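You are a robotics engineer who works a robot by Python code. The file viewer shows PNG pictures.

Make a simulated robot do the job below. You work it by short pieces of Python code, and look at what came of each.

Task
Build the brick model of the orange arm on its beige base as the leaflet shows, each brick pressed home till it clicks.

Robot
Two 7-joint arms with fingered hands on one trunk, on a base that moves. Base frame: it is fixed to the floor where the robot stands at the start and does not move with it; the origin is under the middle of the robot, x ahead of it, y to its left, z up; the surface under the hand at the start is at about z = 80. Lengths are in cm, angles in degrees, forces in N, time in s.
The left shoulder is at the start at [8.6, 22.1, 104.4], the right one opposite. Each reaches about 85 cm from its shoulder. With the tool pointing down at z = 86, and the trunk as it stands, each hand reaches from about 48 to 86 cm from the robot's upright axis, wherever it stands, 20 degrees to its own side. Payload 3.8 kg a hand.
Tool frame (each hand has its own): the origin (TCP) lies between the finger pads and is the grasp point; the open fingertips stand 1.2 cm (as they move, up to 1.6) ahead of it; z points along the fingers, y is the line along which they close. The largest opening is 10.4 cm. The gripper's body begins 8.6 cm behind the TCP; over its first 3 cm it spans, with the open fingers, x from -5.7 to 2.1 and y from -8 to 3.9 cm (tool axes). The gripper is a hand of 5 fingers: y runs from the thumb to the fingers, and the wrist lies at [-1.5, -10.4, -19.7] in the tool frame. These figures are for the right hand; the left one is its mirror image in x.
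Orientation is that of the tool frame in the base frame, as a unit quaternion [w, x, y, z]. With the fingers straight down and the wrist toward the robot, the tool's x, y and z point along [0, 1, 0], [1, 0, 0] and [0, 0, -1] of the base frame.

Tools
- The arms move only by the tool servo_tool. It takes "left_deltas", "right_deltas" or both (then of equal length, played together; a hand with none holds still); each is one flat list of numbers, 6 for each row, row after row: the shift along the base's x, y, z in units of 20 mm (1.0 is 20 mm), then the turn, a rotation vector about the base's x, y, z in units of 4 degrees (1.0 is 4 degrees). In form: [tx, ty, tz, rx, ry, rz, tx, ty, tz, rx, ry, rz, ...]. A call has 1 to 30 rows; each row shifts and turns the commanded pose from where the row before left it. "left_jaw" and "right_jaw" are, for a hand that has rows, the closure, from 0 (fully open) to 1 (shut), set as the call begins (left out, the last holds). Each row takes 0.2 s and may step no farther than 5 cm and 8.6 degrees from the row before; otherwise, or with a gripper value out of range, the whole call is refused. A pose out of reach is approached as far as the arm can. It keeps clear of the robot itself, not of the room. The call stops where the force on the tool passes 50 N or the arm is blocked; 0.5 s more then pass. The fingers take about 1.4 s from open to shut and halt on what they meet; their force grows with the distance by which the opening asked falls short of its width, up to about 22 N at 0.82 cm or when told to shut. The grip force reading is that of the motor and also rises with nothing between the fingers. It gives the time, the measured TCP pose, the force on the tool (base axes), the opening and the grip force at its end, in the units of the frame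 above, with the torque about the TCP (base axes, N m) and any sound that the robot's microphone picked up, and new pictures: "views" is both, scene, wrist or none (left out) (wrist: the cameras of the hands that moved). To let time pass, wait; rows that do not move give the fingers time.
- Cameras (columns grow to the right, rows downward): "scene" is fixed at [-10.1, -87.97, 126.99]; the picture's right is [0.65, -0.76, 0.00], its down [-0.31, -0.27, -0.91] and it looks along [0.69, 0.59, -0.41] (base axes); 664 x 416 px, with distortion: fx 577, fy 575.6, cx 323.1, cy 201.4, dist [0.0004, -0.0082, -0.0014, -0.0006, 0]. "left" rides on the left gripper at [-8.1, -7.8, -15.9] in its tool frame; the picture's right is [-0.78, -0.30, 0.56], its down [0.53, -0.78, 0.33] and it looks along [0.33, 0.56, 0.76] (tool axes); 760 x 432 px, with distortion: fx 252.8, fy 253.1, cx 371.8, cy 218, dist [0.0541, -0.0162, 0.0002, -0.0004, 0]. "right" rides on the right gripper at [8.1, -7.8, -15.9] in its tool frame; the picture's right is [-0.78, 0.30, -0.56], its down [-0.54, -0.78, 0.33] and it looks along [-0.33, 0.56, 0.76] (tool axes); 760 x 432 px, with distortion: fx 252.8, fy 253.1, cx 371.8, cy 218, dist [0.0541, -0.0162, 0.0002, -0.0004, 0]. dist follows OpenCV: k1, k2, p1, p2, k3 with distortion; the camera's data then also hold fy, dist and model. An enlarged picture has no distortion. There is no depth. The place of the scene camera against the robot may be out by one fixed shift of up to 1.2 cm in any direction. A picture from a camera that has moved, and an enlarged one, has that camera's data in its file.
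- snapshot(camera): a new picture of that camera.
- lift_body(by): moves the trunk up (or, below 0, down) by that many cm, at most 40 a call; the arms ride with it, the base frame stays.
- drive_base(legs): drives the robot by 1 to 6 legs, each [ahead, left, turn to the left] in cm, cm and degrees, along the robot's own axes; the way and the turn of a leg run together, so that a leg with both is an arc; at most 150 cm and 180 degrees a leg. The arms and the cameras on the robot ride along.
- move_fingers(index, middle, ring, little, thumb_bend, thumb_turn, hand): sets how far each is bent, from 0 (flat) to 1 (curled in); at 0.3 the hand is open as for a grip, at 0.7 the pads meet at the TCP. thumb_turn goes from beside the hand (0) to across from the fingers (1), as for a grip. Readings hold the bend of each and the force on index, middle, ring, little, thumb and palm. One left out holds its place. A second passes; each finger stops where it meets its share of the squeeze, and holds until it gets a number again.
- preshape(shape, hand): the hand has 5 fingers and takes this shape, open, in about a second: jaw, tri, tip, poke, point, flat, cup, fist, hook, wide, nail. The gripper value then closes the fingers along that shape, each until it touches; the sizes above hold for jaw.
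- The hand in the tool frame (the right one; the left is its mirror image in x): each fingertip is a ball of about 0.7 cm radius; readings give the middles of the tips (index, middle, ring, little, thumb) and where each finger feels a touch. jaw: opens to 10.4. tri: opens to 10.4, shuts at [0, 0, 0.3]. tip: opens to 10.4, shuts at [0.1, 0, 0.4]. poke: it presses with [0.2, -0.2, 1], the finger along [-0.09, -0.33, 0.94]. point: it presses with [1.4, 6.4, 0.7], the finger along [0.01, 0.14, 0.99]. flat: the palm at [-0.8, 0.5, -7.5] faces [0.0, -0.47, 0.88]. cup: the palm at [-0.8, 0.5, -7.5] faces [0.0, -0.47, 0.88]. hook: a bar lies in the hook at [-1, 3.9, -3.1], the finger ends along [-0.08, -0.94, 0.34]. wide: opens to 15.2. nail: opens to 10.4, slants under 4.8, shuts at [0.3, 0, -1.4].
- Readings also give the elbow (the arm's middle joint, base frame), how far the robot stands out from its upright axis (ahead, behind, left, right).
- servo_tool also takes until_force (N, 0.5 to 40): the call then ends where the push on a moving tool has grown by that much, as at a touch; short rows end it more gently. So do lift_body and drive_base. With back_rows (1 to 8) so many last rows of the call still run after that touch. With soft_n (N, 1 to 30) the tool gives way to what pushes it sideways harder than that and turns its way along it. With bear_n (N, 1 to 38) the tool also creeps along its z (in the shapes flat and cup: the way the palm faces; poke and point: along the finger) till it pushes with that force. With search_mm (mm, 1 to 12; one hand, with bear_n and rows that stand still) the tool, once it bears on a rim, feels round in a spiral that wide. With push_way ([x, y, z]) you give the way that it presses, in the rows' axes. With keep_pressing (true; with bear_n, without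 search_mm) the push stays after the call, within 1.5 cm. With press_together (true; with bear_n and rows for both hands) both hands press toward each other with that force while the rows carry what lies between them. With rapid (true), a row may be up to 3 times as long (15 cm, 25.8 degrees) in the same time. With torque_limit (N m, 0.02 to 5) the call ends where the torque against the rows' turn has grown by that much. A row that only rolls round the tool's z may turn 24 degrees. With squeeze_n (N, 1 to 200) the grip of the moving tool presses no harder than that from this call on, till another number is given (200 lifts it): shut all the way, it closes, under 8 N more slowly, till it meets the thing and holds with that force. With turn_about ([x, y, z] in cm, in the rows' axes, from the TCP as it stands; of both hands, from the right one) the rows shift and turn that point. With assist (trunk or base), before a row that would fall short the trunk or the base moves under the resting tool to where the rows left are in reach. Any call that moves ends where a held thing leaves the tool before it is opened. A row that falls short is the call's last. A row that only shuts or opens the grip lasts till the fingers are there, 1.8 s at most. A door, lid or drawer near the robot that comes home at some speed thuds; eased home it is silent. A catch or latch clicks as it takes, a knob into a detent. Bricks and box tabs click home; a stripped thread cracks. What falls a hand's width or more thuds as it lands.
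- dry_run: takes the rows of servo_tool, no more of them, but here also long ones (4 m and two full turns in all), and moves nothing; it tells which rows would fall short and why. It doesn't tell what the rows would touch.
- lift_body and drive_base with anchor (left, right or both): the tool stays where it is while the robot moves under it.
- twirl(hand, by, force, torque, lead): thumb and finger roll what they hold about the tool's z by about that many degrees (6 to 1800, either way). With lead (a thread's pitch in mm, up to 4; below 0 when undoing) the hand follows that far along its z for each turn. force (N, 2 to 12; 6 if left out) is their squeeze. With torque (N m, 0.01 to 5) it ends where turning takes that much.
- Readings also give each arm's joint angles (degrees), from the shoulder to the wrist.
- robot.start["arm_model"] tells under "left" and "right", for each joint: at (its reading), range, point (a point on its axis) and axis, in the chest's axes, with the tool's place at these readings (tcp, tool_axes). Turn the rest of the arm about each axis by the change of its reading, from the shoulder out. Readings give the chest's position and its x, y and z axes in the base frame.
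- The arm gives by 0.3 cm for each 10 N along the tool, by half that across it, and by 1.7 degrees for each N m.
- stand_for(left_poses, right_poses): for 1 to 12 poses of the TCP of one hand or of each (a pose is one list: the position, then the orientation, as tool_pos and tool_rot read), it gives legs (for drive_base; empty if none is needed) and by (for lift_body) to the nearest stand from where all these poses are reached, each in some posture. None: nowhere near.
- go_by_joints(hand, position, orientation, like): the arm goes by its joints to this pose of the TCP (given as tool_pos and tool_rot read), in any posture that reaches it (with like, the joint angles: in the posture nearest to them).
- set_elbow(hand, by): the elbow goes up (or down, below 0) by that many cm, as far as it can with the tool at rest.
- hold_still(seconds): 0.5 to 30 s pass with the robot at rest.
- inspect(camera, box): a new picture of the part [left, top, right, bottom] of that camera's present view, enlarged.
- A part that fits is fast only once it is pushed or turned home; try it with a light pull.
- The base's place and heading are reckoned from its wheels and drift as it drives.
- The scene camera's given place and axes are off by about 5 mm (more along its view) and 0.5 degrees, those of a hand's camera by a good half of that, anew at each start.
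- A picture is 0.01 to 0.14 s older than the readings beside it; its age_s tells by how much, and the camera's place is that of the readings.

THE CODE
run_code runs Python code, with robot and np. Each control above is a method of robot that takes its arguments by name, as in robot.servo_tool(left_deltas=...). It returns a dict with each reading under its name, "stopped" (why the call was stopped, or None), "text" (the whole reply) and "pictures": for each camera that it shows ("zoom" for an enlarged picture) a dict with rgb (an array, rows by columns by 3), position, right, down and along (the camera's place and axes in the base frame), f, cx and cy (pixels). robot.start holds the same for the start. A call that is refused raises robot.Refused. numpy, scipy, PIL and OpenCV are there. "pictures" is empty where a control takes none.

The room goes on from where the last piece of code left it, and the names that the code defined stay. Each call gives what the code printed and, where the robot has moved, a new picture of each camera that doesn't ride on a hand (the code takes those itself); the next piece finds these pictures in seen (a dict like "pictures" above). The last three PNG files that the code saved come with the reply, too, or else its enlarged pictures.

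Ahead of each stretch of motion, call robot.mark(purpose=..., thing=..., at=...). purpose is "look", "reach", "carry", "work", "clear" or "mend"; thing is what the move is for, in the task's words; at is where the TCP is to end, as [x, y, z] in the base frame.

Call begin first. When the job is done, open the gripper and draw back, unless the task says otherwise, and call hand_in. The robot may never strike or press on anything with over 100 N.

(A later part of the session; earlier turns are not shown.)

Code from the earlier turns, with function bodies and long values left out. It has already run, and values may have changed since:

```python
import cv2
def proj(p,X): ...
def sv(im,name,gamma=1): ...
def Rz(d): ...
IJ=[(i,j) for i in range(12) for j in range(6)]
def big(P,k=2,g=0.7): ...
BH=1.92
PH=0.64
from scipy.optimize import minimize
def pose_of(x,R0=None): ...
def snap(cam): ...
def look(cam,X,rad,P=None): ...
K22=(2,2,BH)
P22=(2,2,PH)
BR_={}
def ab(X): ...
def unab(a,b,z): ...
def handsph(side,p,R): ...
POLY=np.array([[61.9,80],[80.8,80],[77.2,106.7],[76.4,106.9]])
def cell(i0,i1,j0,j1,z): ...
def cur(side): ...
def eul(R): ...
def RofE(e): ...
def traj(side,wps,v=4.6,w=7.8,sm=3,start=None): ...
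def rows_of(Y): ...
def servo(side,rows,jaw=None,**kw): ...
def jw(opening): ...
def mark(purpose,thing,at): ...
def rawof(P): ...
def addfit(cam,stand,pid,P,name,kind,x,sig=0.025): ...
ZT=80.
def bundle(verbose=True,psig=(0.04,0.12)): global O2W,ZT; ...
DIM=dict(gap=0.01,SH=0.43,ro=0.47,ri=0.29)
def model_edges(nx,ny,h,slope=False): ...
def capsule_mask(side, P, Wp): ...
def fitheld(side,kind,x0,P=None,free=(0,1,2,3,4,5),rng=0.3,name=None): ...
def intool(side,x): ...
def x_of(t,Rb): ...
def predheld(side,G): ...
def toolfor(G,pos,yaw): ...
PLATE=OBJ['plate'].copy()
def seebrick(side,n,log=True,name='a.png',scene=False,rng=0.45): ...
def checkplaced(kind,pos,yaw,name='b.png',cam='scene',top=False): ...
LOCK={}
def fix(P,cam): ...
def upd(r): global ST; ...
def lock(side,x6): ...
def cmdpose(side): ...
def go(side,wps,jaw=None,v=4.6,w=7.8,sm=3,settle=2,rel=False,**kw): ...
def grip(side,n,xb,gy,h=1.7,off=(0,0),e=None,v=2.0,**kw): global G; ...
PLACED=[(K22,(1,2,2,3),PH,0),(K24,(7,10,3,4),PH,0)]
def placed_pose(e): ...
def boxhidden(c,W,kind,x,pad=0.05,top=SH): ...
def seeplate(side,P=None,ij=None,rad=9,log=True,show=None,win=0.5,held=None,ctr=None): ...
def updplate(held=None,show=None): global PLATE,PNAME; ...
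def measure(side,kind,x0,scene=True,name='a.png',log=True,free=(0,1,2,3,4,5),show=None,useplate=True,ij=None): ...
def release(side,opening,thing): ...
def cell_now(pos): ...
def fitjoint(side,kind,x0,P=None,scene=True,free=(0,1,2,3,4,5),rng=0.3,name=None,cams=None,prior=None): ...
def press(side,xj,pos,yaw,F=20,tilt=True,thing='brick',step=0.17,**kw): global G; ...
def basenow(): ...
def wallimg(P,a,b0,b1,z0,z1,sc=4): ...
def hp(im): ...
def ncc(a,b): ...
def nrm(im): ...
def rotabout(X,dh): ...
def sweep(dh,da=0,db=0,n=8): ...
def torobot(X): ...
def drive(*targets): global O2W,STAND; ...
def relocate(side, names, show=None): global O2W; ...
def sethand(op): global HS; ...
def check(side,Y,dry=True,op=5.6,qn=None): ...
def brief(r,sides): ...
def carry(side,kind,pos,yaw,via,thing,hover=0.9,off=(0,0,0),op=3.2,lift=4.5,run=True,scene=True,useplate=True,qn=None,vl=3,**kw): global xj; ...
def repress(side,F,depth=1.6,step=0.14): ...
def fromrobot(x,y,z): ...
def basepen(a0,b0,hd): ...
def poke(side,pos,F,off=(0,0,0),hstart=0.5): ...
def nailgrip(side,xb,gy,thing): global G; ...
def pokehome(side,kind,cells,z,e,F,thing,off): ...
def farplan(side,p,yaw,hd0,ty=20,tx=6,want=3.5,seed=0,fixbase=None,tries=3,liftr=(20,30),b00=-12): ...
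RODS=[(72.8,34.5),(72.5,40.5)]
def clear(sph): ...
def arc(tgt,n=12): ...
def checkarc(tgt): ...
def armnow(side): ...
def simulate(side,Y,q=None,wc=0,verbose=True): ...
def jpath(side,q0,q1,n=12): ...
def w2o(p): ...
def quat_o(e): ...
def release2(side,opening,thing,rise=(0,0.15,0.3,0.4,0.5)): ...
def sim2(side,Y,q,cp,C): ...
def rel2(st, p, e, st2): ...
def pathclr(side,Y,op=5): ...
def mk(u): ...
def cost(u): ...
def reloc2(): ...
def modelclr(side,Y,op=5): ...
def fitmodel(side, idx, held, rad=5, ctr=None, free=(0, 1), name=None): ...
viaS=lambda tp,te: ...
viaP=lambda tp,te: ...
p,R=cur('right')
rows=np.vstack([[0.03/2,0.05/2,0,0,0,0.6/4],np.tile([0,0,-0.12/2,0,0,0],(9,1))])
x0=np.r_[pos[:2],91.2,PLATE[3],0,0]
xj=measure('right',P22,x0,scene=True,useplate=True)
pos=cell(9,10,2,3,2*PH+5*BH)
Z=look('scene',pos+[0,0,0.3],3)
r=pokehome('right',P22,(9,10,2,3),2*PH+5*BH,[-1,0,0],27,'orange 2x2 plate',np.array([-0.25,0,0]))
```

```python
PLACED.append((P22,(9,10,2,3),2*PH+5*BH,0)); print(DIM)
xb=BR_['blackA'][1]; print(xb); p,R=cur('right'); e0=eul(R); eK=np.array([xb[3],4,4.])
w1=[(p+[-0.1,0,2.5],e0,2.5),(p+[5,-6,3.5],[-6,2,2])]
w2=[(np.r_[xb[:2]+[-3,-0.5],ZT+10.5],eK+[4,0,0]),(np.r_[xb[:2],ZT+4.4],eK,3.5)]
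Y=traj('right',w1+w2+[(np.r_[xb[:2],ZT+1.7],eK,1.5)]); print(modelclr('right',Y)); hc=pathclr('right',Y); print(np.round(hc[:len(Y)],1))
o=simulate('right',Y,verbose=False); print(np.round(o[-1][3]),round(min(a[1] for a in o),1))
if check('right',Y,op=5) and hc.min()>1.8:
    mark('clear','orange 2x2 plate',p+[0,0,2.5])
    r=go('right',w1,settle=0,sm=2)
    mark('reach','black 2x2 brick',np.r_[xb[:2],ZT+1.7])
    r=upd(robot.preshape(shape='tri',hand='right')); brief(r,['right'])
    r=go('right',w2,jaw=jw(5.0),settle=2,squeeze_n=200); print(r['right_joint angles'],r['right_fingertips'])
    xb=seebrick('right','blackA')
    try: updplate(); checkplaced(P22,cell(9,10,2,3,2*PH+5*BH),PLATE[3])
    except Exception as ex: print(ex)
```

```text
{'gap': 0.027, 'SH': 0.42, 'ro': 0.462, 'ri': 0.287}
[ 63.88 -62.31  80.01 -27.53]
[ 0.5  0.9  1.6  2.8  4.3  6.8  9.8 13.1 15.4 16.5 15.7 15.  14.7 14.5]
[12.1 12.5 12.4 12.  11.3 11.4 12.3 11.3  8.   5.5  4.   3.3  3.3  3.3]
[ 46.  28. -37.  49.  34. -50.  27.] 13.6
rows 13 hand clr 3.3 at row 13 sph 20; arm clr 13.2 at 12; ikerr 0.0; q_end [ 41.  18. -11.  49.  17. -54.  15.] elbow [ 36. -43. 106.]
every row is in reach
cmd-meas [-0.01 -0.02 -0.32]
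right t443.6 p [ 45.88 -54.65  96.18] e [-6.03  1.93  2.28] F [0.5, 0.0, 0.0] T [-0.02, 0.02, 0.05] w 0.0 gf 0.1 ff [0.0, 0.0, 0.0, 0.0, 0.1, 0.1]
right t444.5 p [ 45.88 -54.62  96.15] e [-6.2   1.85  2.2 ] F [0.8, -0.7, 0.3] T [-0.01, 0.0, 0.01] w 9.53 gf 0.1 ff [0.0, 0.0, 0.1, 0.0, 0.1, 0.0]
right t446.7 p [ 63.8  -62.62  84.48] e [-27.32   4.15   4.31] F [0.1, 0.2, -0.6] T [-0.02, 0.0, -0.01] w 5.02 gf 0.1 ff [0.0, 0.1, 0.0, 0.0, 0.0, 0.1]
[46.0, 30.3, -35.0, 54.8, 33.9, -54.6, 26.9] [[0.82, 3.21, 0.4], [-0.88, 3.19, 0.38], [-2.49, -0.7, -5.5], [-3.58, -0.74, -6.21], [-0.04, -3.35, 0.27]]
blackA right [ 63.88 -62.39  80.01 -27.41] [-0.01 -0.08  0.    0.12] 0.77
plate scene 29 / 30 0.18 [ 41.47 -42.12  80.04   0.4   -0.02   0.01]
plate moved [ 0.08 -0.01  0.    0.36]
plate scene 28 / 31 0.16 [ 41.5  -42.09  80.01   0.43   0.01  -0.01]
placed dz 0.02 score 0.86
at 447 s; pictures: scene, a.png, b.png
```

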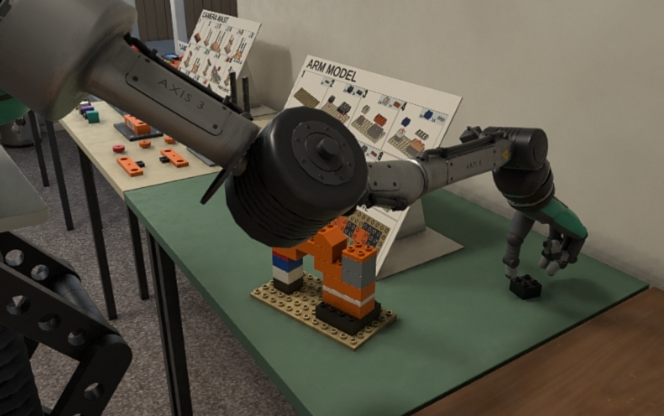

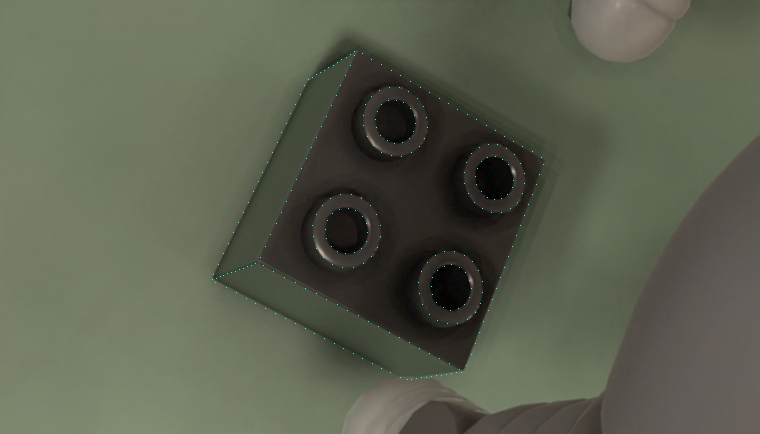

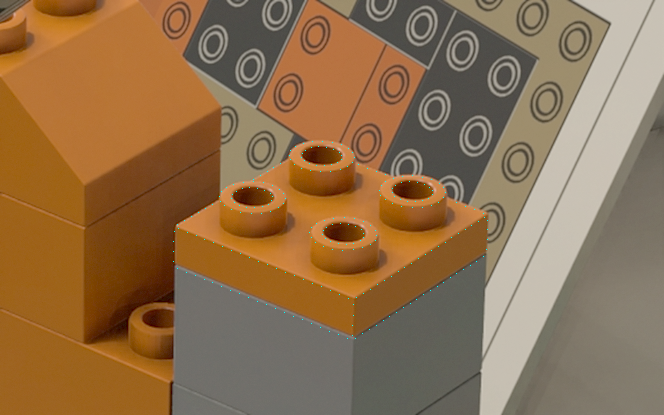

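```python
eK=np.array([xb[3],4,4.])
r=grip('right','blackA',xb,eK[0],h=1.72,off=(0.03,0.1),e=eK,v=1.2)
xh,s=fitjoint('right',K22,np.r_[xb,0,0],scene=True,name='a.png'); print(xh,s)
G=intool('right',xh); print(G[0])
p,R=cur('right'); Rb,tb=pose_of(xh); print('touch in brick frame',[np.round(Rb.T@(R@np.array(t)+p-tb),2) for t in r['right_touch'] if t is not None])
```

```text
right t448.2 p [ 63.98 -62.38  81.79] e [-27.19   4.11   3.79] F [-0.2, -0.3, 0.5] T [0.01, -0.02, 0.01] w 5.02 gf 0.1 ff [0.0, 0.0, 0.1, 0.0, 0.1, 0.0]
right t449.9 p [ 63.96 -62.43  81.82] e [-27.19   4.01   3.85] F [0.3, -0.7, 0.0] T [0.0, -0.03, -0.02] w 2.4 gf 22.3 ff [10.6, 10.3, 0.0, 0.0, 20.7, 0.1]
[[0.83, 1.88, 0.45], [-0.81, 1.87, 0.5], [-2.5, -0.71, -6.02], [-3.63, -0.75, -6.54], [-0.06, -2.2, 0.29]] [[0.8, 1.55, 0.35], [-0.79, 1.48, 0.38], None, None, [0.03, -1.68, 0.25]]
G [-0.13  0.03  1.8 ]
[ 63.92 -62.34  80.05 -28.07   0.55   1.02] [0.74 0.52]
[-0.06  0.04  1.77]
touch in brick frame [array([1.57, 0.79, 1.41]), array([ 1.52, -0.8 ,  1.27]), array([-1.64, -0.04,  1.6 ])]
at 450 s; pictures: scene, a.png
```

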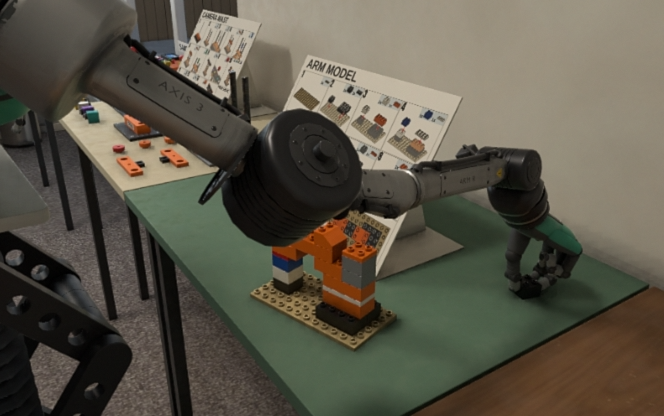

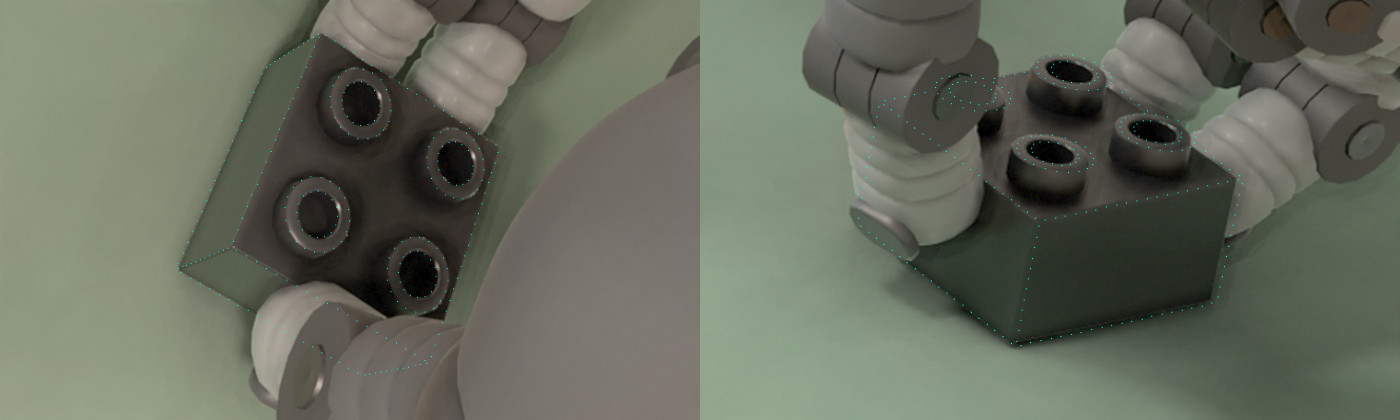

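```python
def toolforx(G,x):
    Rb,t=pose_of(x); R=Rb@G[1].T; return t-R@G[0],eul(R)
pos=cell(4,5,2,3,2*PH+5*BH); ztop=pos[2]+BH
tp,te=toolforx(G,np.r_[pos[:2]+[0,-0.12],ztop+1.05,PLATE[3],-7,0]); print(tp,te)
p,R=cur('right')
wps=[(p+[0,0,3],eul(R),3),(p+[-6,1,11],eul(R)+[5,0,0]),(tp+[5,-7,1.6],te+[-8,2,0]),(tp+[0,0,1.3],te,3.5),(tp,te,1.0)]
Y=traj('right',wps); print(modelclr('right',Y,3.2)); hc=pathclr('right',Y,3.2); print(np.round(hc[:len(Y)],1))
o=simulate('right',Y,verbose=False); print(np.round(o[-1][3]),round(max(a[3][3] for a in o)),np.round(o[-1][4]))
if check('right',Y,op=3.2) and hc.min()>2:
    mark('carry','black 2x2 brick',pos+[0,0,1.75])
    r=go('right',wps,settle=3); print(r['right_joint angles'],'cmd-meas',cmdpose('right')[0]-cur('right')[0])
    xj=measure('right',K22,predheld('right',G),scene=False,useplate=False); print('pred',predheld('right',G),pos,PLATE[3])
    print(fitmodel('right',[14,12,10,15],(K22,xj),ctr=xj[:3]+[0,1.5,-1],rad=4,name='b.png'))
```

```text
[ 41.51 -40.48  95.63] [ 0.94 -3.01  2.83]
[14.6 14.9 15.3 15.6 13.6 11.3  8.3  5.2  3.9  2.8  2.7  2.2  1.6  1.3]
[ 3.4  3.4  4.1  6.3  9.5 11.7  9.1  7.8  8.6 10.7 12.5 13.5 13.8 13.7]
[ 19.  56. -36. 137.  30. -81.  44.] 137 [ 24. -59. 110.]
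rows 13 hand clr 3.4 at row 0 sph 20; arm clr 13.8 at 0; ikerr 0.0; q_end [  4.  35. -19. 137.  20. -90.  24.] elbow [ 20. -51. 102.]
every row is in reach
right t453.3 p [ 41.34 -40.31  95.48] e [ 0.58 -3.05  2.8 ] F [0.3, -0.5, -1.3] T [-0.01, -0.04, -0.03] w 2.3 gf 22.2 ff [10.4, 10.4, 0.0, 0.1, 20.9, 0.0]
[19.4, 55.6, -37.1, 137.2, 29.7, -81.3, 44.5] cmd-meas [ 0.19 -0.19  0.19]
plate right 26 / 26 0.19 [ 41.5  -42.12  80.02   0.34   0.35   0.22]
held [ 41.21 -40.56  93.66   0.87  -7.46   0.57] [0.74]
pred [ 41.29 -40.47  93.71   0.04  -7.03   0.01] [ 41.46 -40.52  90.89] 0.4009193680765022
(array([-0.07,  0.04,  0.  ]), np.float64(0.6), [238, 164, 218, 2])
at 453 s; pictures: scene, a.png, b.png
```

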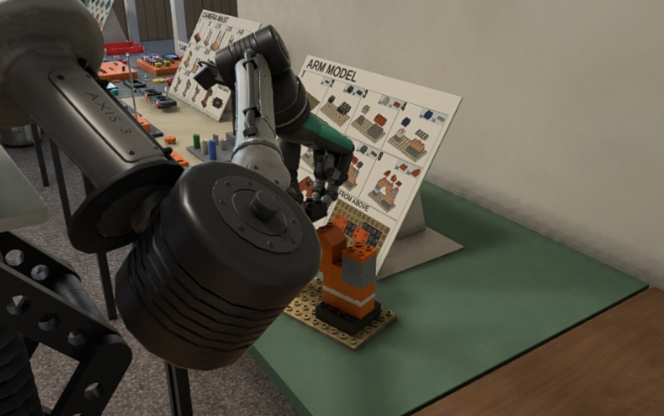

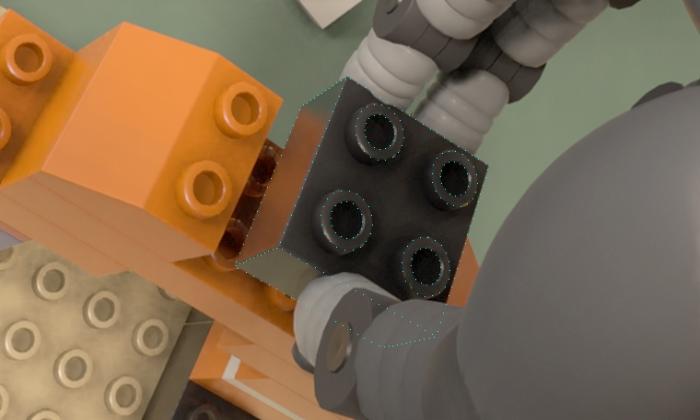

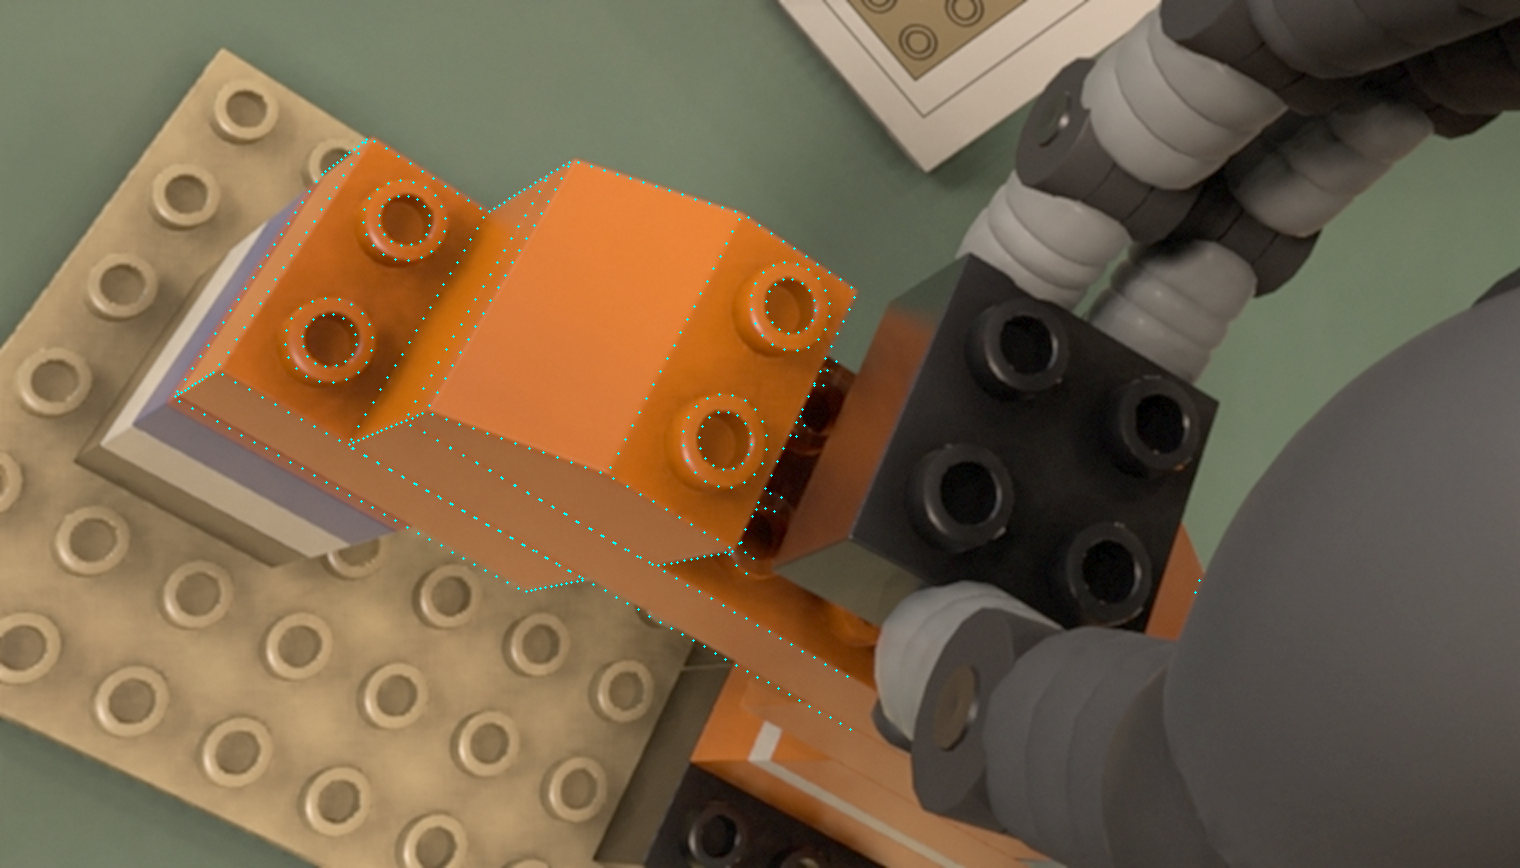

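```python
DS=np.array([-0.07,0.04,0]); slot=pos+DS
G=intool('right',xj)
def stepto(side,xt,v=0.3,F=3,settle=2,k=0.6):
    tp,te=toolforx(G,xt); p,R=cur(side); c=cmdpose(side)[0]; s=p+(c-p)*[k,k,1]
    print('corr',np.round(tp-p,2),np.round(te-eul(R),1),'cmd-meas',np.round(c-p,2))
    rr=rows_of(traj(side,[(tp,te,v)],sm=1,w=1.5,start=(s,R)))
    return servo(side,np.vstack([rr,np.zeros((settle,6))]),until_force=F)
def seeslot():
    global xj,slot,G
    xj=measure('right',K22,predheld('right',G),scene=False,useplate=False); d,s,n=fitmodel('right',[14,12,10],(K22,xj),ctr=xj[:3]+[0,1.5,-1],rad=4); slot=pos+d
    Rb,tb=pose_of(xj); cs=np.array([[sx*1.573,sy*1.573,0] for sy in (1,-1) for sx in (-1,1)])@Rb.T+tb; l=(cs-slot)@Rz(PLATE[3])
    print('slot',slot,'gap to A',np.round(1.627-l[:2,1],2),'depth',np.round(BH-l[:2,2],2),'gap to B',np.round(l[2:,1]+1.627,2),'depth',np.round(BH-l[2:,2],2),'dx',round(l[:,0].mean(),2)); G=intool('right',xj)
mark('work','black 2x2 brick',pos+[0,0,1.75])
r=stepto('right',np.r_[slot[:2]+[0,-0.06],ztop+0.02,PLATE[3],-7.5,0]); seeslot()
```

```text
corr [ 0.16  0.02 -0.82] [-0.4 -0.  -0.6] cmd-meas [ 0.19 -0.19  0.19]
right t454.8 p [ 41.45 -40.35  94.64] e [ 0.27 -3.38  2.14] F [-0.3, 0.4, -0.2] T [-0.02, 0.03, -0.02] w 2.3 gf 22.0 ff [10.4, 10.5, 0.1, 0.0, 20.6, 0.1]
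plate right 26 / 26 0.19 [ 41.54 -42.1   80.17   0.37   0.31   0.17]
held [ 41.27 -40.6   92.76   0.38  -7.9    0.1 ] [0.74]
slot [ 41.4  -40.49  90.89] gap to A [0.18 0.18] depth [0.26 0.27] gap to B [-0.04 -0.05] depth [-0.17 -0.16] dx -0.13
at 455 s; pictures: scene, a.png
```

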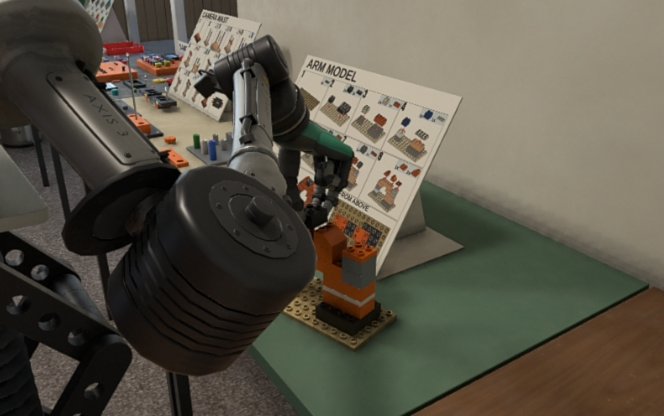

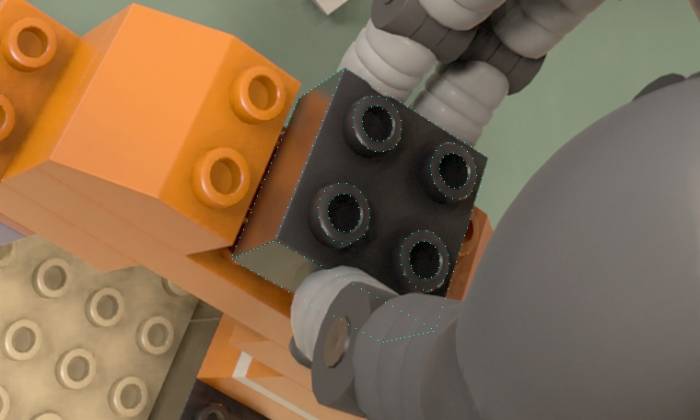

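```python
p,R=cur('right'); c=cmdpose('right')[0]; print('cmd-meas',c-p); s0=p+(c-p)*[0.6,0.6,1]
W=[]
for dy,dz,tl,v in [(0.09,-0.04,-7,0.1),(0.07,-0.45,-3.5,0.15),(0.03,-0.95,0,0.17)]:
    tp,te=toolforx(G,np.r_[slot[:2]+[0,dy],ztop+dz,PLATE[3],tl,0]); W.append((tp,te,v))
rr=rows_of(traj('right',W,sm=1,w=1.2,start=(s0,R))); print(len(rr))
r=servo('right',np.vstack([rr,np.zeros((2,6))]),until_force=4); seeslot()
```

```text
cmd-meas [ 0.08 -0.01  0.03]
8
right t456.9 p [ 41.58 -40.54  93.62] e [0.58 4.89 1.88] F [0.1, 0.9, -0.7] T [-0.02, 0.03, 0.0] w 2.29 gf 22.4 ff [11.0, 10.3, 0.0, 0.0, 21.3, 0.0]
plate right 26 / 26 0.16 [ 41.66 -42.03  79.92   0.4    0.31   0.16]
held [ 41.3  -40.54  91.88   0.38   0.04  -0.43] [0.74]
slot [ 41.39 -40.5   90.89] gap to A [0.09 0.09] depth [0.95 0.92] gap to B [0.02 0.02] depth [0.95 0.93] dx -0.08
at 457 s; pictures: scene, a.png
```

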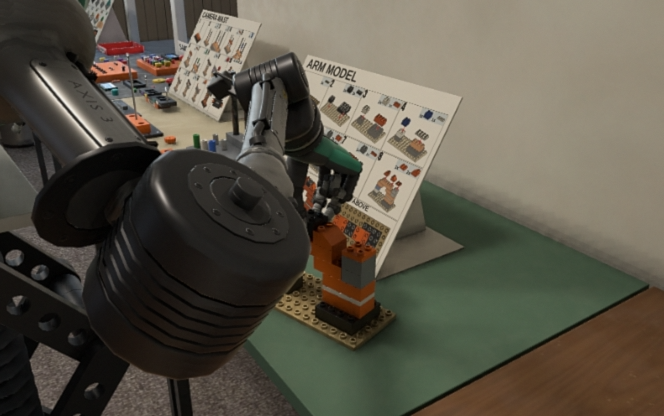

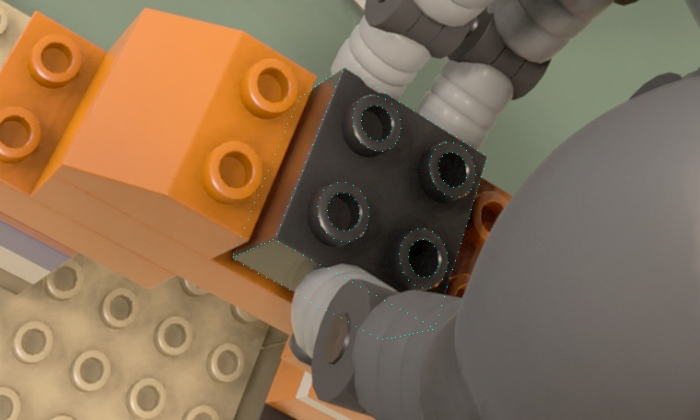

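```python
n=15; rows=np.vstack([[0.05/2,0.02/2,-0.15/2,0,0,0],np.tile([0,0,-0.165/2,0,0,0],(n,1))])
r=servo('right',rows,until_force=29); print([l for l in r['text'].split('\n') if 'heard' in l], predheld('right',G))
LOCK.clear(); Z2=look('right',pos+[0,0.5,1],3.5); sv(Z2['rgb'],'b.png')
```

```text
right t460.5 p [ 41.75 -40.34  92.3 ] e [0.79 4.88 1.07] F [-0.5, -0.5, 26.4] T [-0.01, 0.09, 0.01] w 2.66 gf 22.3 ff [12.1, 12.1, 0.1, 0.1, 25.4, 0.1]
  >> ['heard: click']
['heard: click'] [ 41.5  -40.34  90.55   0.59   0.04  -1.25]
at 461 s; pictures: scene, b.png
```

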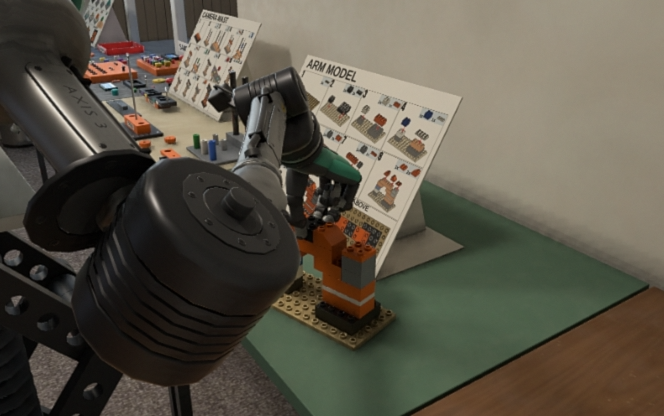

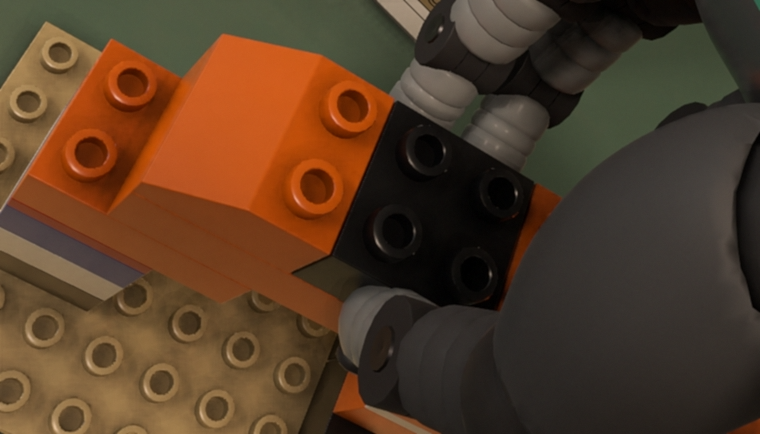

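```python
PLACED.append((K22,(4,5,2,3),2*PH+5*BH,0))
p,R=cur('right'); e0=eul(R)
wps=[(p+[0,0,4.3],e0,3),([39,-52,98.5],[5,2,2]),([33,-63,98.5],[10,0,0])]
Y=traj('right',wps); print(modelclr('right',Y))
if check('right',Y,op=5):
    r=release2('right',5.0,'black 2x2 brick')
    mark('clear','black 2x2 brick',[33,-63,98.5])
    r=go('right',wps,settle=0); print(r['right_joint angles'])
    try: updplate(); checkplaced(K22,cell(4,5,2,3,2*PH+5*BH),PLATE[3])
    except Exception as ex: print(ex)
print([l for l in r['text'].split('\n') if 'stand' in l or 'out' in l])
stH=(14.7,2.5,-54); checkarc(stH); print(np.round(arc(stH),1))
```

```text
[ 0.3  0.5  1.2  2.3  3.3  5.   6.4  9.1 11.5 12.8]
rows 9 hand clr 11.3 at row 0 sph 6; arm clr 31.4 at 0; ikerr 0.0; q_end [-26.  40.  40. 126.  68. -79. -21.] elbow [  9. -57. 107.]
every row is in reach
cmd-meas [-0.07 -0.02 -1.35]
right t461.2 p [ 41.7  -40.24  92.4 ] e [0.72 4.88 1.55] F [2.5, 1.8, 5.1] T [0.03, -0.06, 0.0] w 2.57 gf 21.8 ff [11.4, 11.3, 0.1, 0.0, 20.9, 0.0]
right t464.1 p [ 41.55 -40.55  93.64] e [0.58 4.81 1.97] F [0.7, 0.0, -0.2] T [-0.06, -0.01, 0.02] w 4.93 gf 0.1 ff [0.0, 0.1, 0.1, 0.0, 0.0, 0.0]
right t466.4 p [ 33.02 -63.    98.49] e [ 9.83 -0.1  -0.23] F [-0.1, -0.5, -0.5] T [0.0, 0.03, 0.02] w 4.93 gf 0.1 ff [0.0, 0.0, 0.1, 0.1, 0.1, 0.0]
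[29.0, 118.8, -57.9, 126.6, 112.8, -17.0, -21.7]
plate scene 28 / 31 0.15 [ 41.44 -42.03  80.03   0.46  -0.01  -0.01]
plate moved [-0.03  0.09  0.    0.06]
plate scene 30 / 31 0.19 [ 41.42 -42.04  80.04   0.46  -0.02   0.01]
placed dz -0.01 score 0.84
["right joints allow a turn about the tool's z of: [0.0, -180.0]", 'stands out: [40.7, 37.0, 60.7, 55.4]']
trunk gap [10.4 11.4 10.4  9.5  8.5  7.6  6.7  5.8  4.9  4.1  3.4  2.7  2. ]
legs 45.0 35.2
left clr 5.9 end [63. 19. 94.]
right clr 26.9 end [  5. -50.  98.]
[[ 12.2 -14.    3.4]
 [ 11.7 -12.6  -1.4]
 [ 11.4 -11.2  -6.2]
 [ 11.2  -9.7 -10.9]
 [ 11.1  -8.3 -15.7]
 [ 11.2  -6.9 -20.5]
 [ 11.3  -5.4 -25.3]
 [ 11.6  -4.  -30.1]
 [ 12.   -2.6 -34.9]
 [ 12.5  -1.2 -39.6]
 [ 13.1   0.1 -44.4]
 [ 13.9   1.3 -49.2]
 [ 14.7   2.5 -54. ]]
at 466 s; pictures: scene, b.png
```

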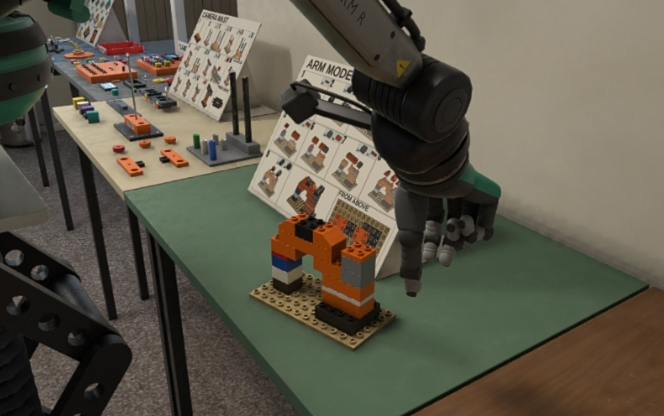

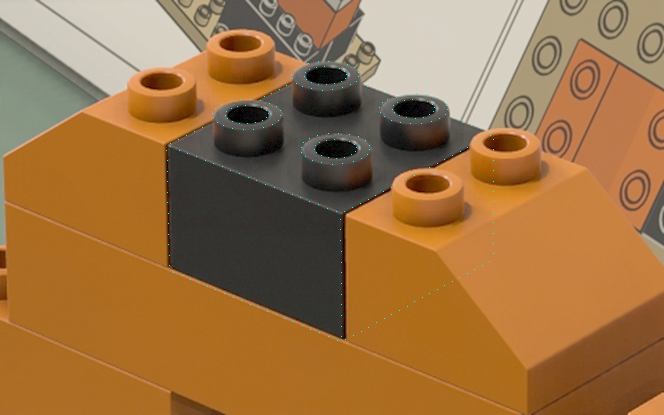

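```python
xk=BR_['black4H'][1]; pk=xk[:3]+[0,0,1.7]
mark('reach','black 2x4 brick behind the leaflet',pk)
r=drive(stH); print(r['stopped'],[l for l in r['text'].split('\n') if 'heard' in l])
armnow('left'); print(ab(cur('left')[0]),eul(cur('left')[1]))
LOCK.clear(); Pl=snap('left'); sv(Pl['rgb'],'a.png'); Pr=snap('right'); sv(Pr['rgb'],'b.png')
print(proj(Pl,np.array([PLATE[:3],xk[:3]])),proj(Pr,np.array([PLATE[:3]])))
```

```text
legs [[ -4.9  16.7 -57.4]] base [ 14.51   2.38 -51.28]
left t469.4 p [65.3   7.79 94.09] e [-67.67  -9.87  -1.84] F [0.3, -0.7, 0.2] T [0.02, 0.02, 0.0] w 5.03 gf 0.1 ff [0.0, 0.0, 0.1, 0.0, 0.0, 0.1]
right t469.4 p [ -8.81 -48.38  98.44] e [-44.98   0.     0.  ] F [-0.8, 0.0, -0.6] T [-0.01, 0.0, -0.02] w 4.93 gf 0.1 ff [0.0, 0.1, 0.0, 0.2, 0.0, 0.1]
None []
q [12.7, 134.2, -97.3, 121.1, 55.4, 40.9, 36.1] elbow [ 48.8  31.7 144.3] wrist [ 58.   36.6 113. ] arm clr 18.2(0) hand clr 8.1(13) fkerr 0.16
[60.93 24.75 94.09] [-67.67  -9.87  -1.84]
[[561.87 -13.63]
 [309.94 177.12]] [[141.36 -40.16]]
at 469 s; pictures: scene, a.png, b.png
```

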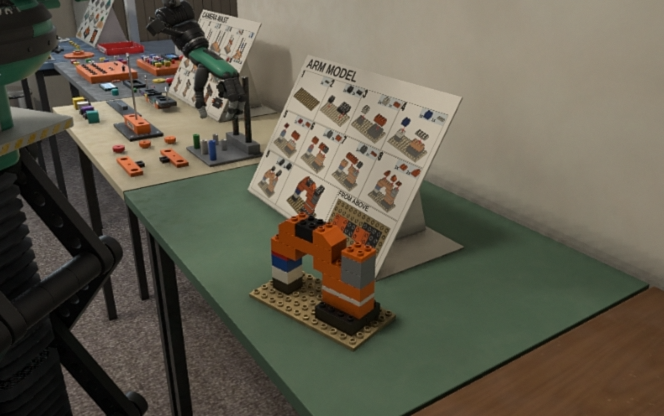

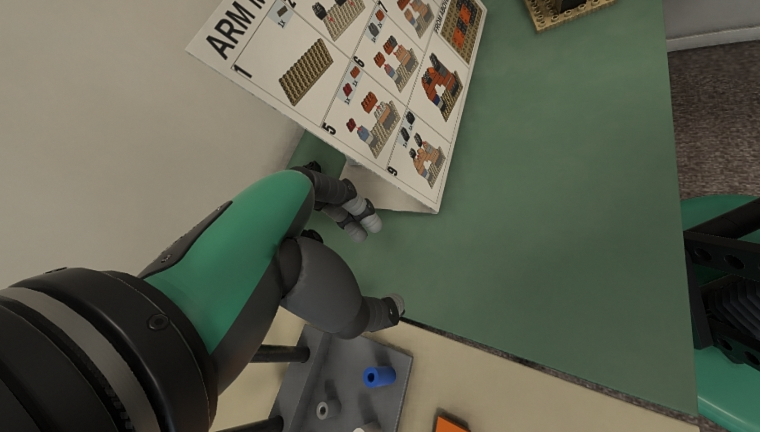

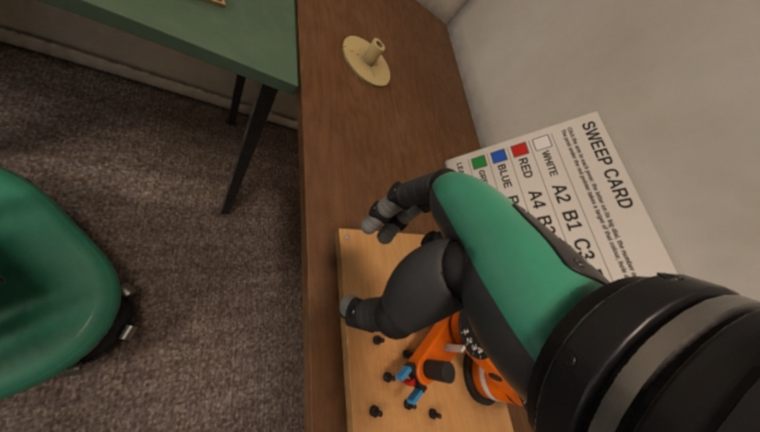

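```python
print(IJ)
try:
    x6=seeplate('left',log=True,win=0.7,ij=[(i,j) for i in range(0,2) for j in range(6)],show='c.png')
    reloc2()
except Exception as ex: print('err',ex)
LOCK.clear(); Pl=snap('left'); im=big(Pl,2)
pts=[unab(61.9+t*14.5,bb,80+t*26.9) for t in np.linspace(0,1,25) for bb in (13.5,14.5)]+[unab(a,bb,z) for a,bb in RODS for z in np.linspace(82,98.5,10)]
for u in proj(Pl,np.array(pts)): cv2.circle(im,(int(u[0]*2),int(u[1]*2)),2,(255,0,0),-1)
sv(im,'a.png')
Z=robot.inspect(camera='right',box=[320,260,560,432])['pictures']['zoom']; sv(Z['rgb'],'b.png'); print(POLY)
```

```text
[(0, 0), (0, 1), (0, 2), (0, 3), (0, 4), (0, 5), (1, 0), (1, 1), (1, 2), (1, 3), (1, 4), (1, 5), (2, 0), (2, 1), (2, 2), (2, 3), (2, 4), (2, 5), (3, 0), (3, 1), (3, 2), (3, 3), (3, 4), (3, 5), (4, 0), (4, 1), (4, 2), (4, 3), (4, 4), (4, 5), (5, 0), (5, 1), (5, 2), (5, 3), (5, 4), (5, 5), (6, 0), (6, 1), (6, 2), (6, 3), (6, 4), (6, 5), (7, 0), (7, 1), (7, 2), (7, 3), (7, 4), (7, 5), (8, 0), (8, 1), (8, 2), (8, 3), (8, 4), (8, 5), (9, 0), (9, 1), (9, 2), (9, 3), (9, 4), (9, 5), (10, 0), (10, 1), (10, 2), (10, 3), (10, 4), (10, 5), (11, 0), (11, 1), (11, 2), (11, 3), (11, 4), (11, 5)]
plate left 3 / 3 0.33 [ 42.05 -42.04  79.97   1.09  -0.05  -0.38]
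O2W [-0.62 -0.14 -1.34] ZT 80.03418327075111 plate [ 41.45 -42.01  80.03   0.48] base [ 14.27   2.54 -51.74]
[[ 61.9  80. ]
 [ 80.8  80. ]
 [ 77.2 106.7]
 [ 76.4 106.9]]
at 469 s; pictures: c.png, a.png, b.png
```

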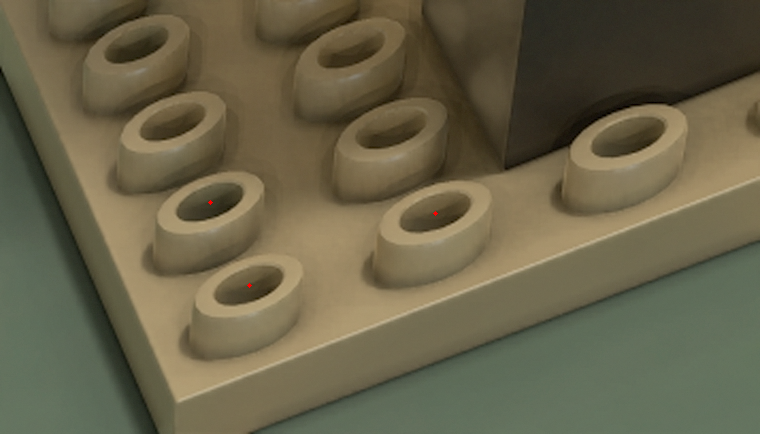

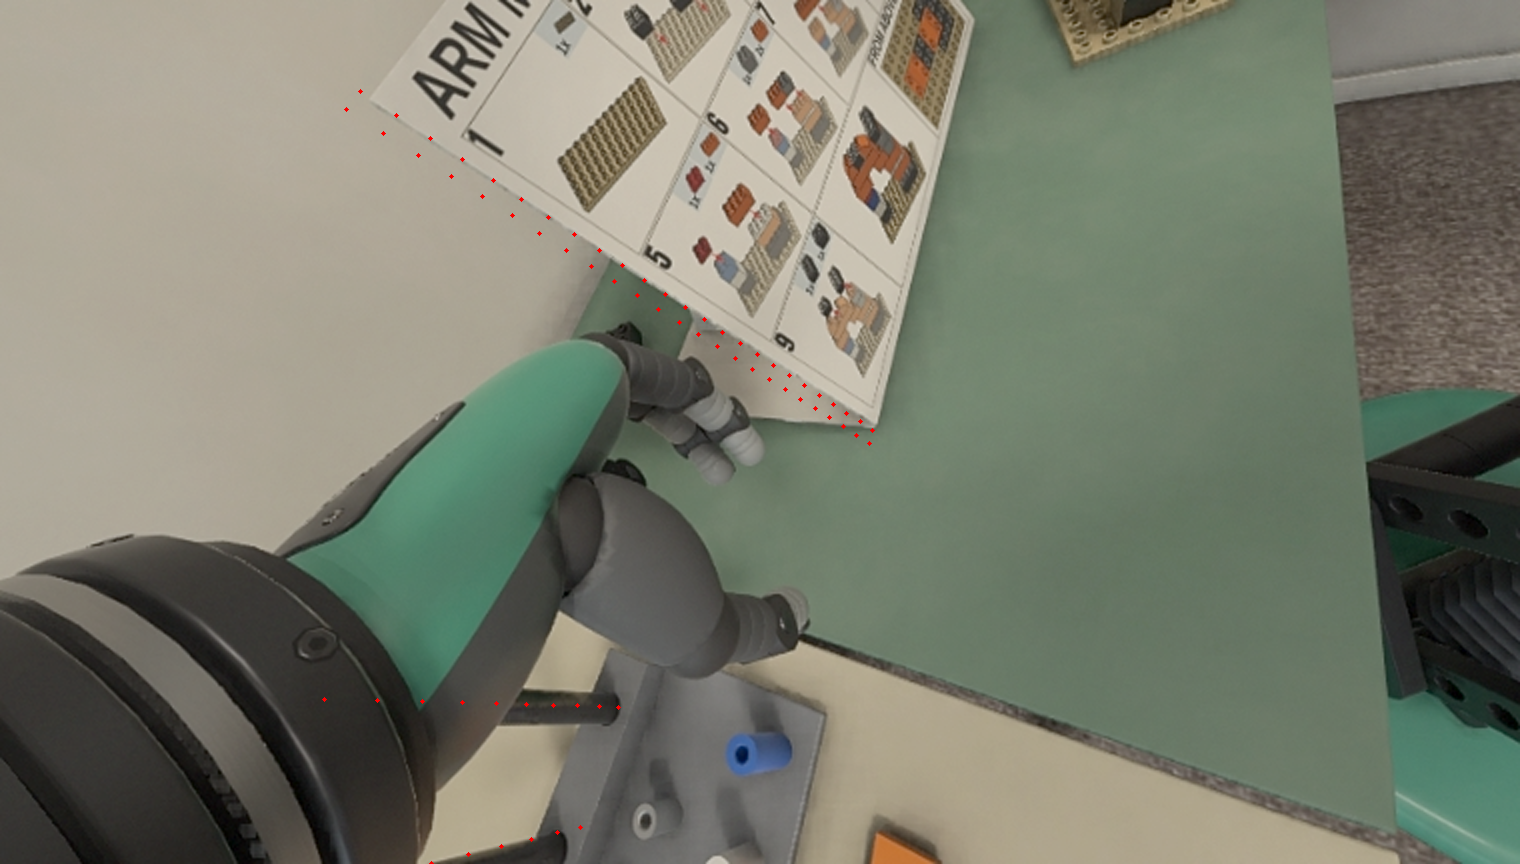

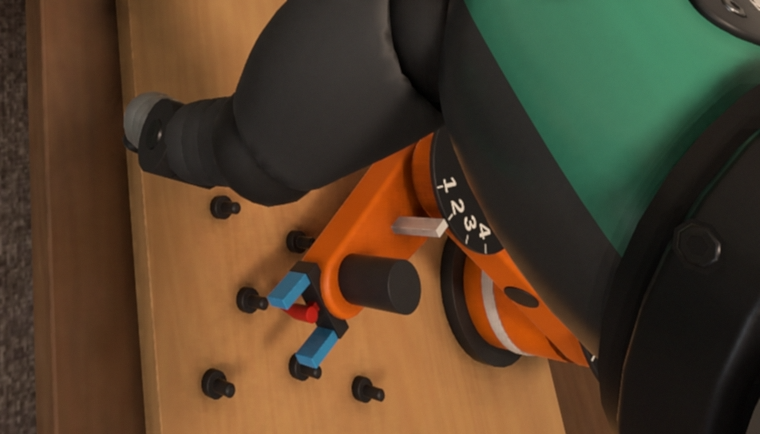

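```python
xk=BR_['black4H'][1]; pk=xk[:3]+[0,0,1.7]; ek=np.array([xk[3],-11,-3.]); print(ab(pk))
def mk(u): return [(unab(72,u[0],u[1]),[u[2],-11,-3]),(unab(83,u[3],u[4]),[u[5],-11,-3]),(unab(u[6],16,u[7]),[u[8],-11,-3],4),(unab(u[9],10,u[10]),[u[11],-11,-3],3),(pk+[0,0,2.6],ek,2.5)]
u0=np.array([23.5,92,-70,24,89,-74,89.5,86,-78,89.5,84.8,-76])
def cost(u):
    c=pathclr('left',traj('left',mk(u))); return np.sum(np.maximum(3.3-c,0)**2)+0.004*np.sum((u-u0)**2*[1,1,.4,1,1,.4,1,1,.4,1,1,.4])+10*max(0,84.7-u[10])**2+10*max(0,85-u[7])**2
s=minimize(cost,u0,method='Powell',options=dict(maxfev=700,xtol=0.2,ftol=0.01)); uH=s.x; print(np.round(uH,1))
Y=traj('left',mk(uH)+[(pk,ek,1.5)]); sethand(5)
for y in Y:
    c=clear(handsph('left',y[:3],RofE(y[3:]))); print(np.round(ab(y[:3]),1),np.round(y[3]),round(c.min(),1),c.argmin(),np.round(ab(handsph('left',y[:3],RofE(y[3:]))[c.argmin(),:3]),1))
check('left',Y,op=5); o=simulate('left',Y)
```

```text
[88.74  7.99 81.73]
[ 21.9  98.4 -70.1  25.7  89.3 -74.   86.1  85.  -83.7  90.   84.6 -82. ]
[60.9 24.5 94.1] -68.0 8.1 6 [64.4 21.9 95.2]
[62.2 24.2 94.6] -68.0 7.3 4 [66.2 21.4 97.6]
[65.  23.6 95.7] -69.0 5.6 5 [66.9 19.8 97.2]
[69.  22.8 96.8] -70.0 3.6 3 [ 71.4  18.9 100.2]
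[72.8 22.7 96.6] -71.0 3.6 3 [75.1 18.8 99.9]
[76.3 23.4 94.8] -72.0 3.9 15 [ 74.5  29.3 103.3]
[79.7 24.5 92. ] -73.0 3.6 15 [ 77.9  30.4 100.6]
[82.3 24.1 89.7] -75.0 5.6 18 [ 81.9  33.8 105. ]
[84.1 22.1 87.8] -78.0 6.0 20 [ 75.1  28.2 105.6]
[85.3 18.8 86.3] -81.0 6.1 13 [91.3 19.1 93.5]
[86.6 15.7 85.4] -82.0 4.8 13 [92.6 15.9 92.5]
[88.  13.  84.8] -83.0 3.3 13 [94.1 13.1 92. ]
[88.9 10.7 84.6] -80.0 2.4 13 [95.  11.  91.8]
[89.1  9.  84.1] -77.0 2.1 20 [ 80.1  15.  101.9]
[88.8  8.1 83.1] -75.0 2.0 20 [ 79.5  13.7 101. ]
[88.7  8.  82.2] -74.0 2.3 20 [ 79.4  13.5 100.1]
[88.7  8.  81.7] -74.0 2.6 20 [79.4 13.5 99.6]
rows 16 hand clr 2.0 at row 14 sph 20; arm clr 3.8 at 15; ikerr 0.0; q_end [ 44.  70. -79.  38. -19.  46. 104.] elbow [ 59.  24. 117.]
every row is in reach
z 94.6 clr 17.5 err 0.0 [ 11. 134. -94. 120.  55.  41.  39.] [ 49.  31. 144.]
z 96.8 clr 15.6 err 0.0 [  5. 133. -83. 109.  50.  44.  53.] [ 51.  29. 144.]
z 94.8 clr 11.9 err 0.0 [ -2. 122. -74.  89.  44.  49.  63.] [ 55.  29. 139.]
z 89.7 clr 8.2 err 0.0 [-10. 103. -59.  64.  28.  54.  75.] [ 57.  31. 130.]
z 86.3 clr 7.8 err 0.0 [  5.  85. -45.  49. -12.  56.  92.] [ 57.  31. 122.]
z 84.8 clr 7.9 err 0.0 [ 30.  71. -50.  34. -36.  62. 100.] [ 59.  26. 117.]
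z 84.1 clr 4.9 err 0.0 [ 33.  69. -51.  37. -39.  54. 108.] [ 59.  25. 117.]
z 82.2 clr 4.1 err 0.0 [ 30.  69. -51.  40. -37.  48. 110.] [ 58.  25. 116.]
z 81.7 clr 4.0 err 0.0 [ 31.  68. -51.  38. -38.  49. 109.] [ 58.  24. 116.]
at 469 s; pictures: scene
```

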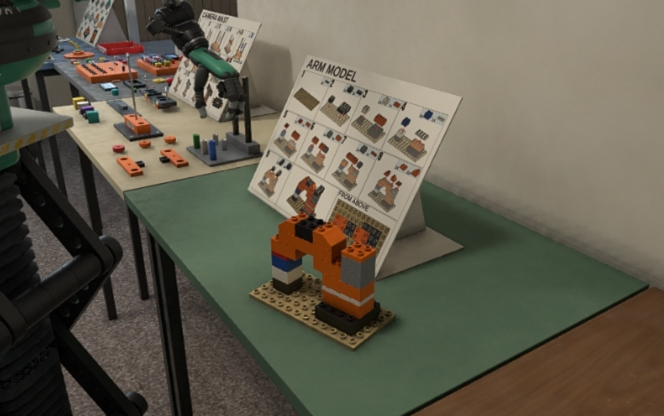

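```python
wps=mk(uH)
r=go('left',wps,v=4.0,settle=2); armnow('left'); print([l for l in r['text'].split('\n') if 'heard' in l])
xb=seebrick('left','black4H',rng=0.9)
sv(snap('left')['rgb'],'b.png')
```

```text
left t473.1 p [ 87.69 -15.62  84.53] e [-74.07 -11.    -2.87] F [-0.4, -0.5, -0.1] T [-0.02, 0.0, 0.01] w 5.05 gf 0.0 ff [0.0, 0.0, 0.0, 0.0, 0.1, 0.0]
q [21.6, 70.9, -36.8, 45.6, -46.7, 49.4, 116.2] elbow [ 58.   26.7 116.5] wrist [ 87.4  20.7 103. ] arm clr 4.8(3) hand clr 1.2(20) fkerr 0.25
[]
black4H left [ 87.67 -15.39  80.03 -74.85] [-0.03  0.33  0.   -0.67] 0.72
at 473 s; pictures: scene, a.png, b.png
```

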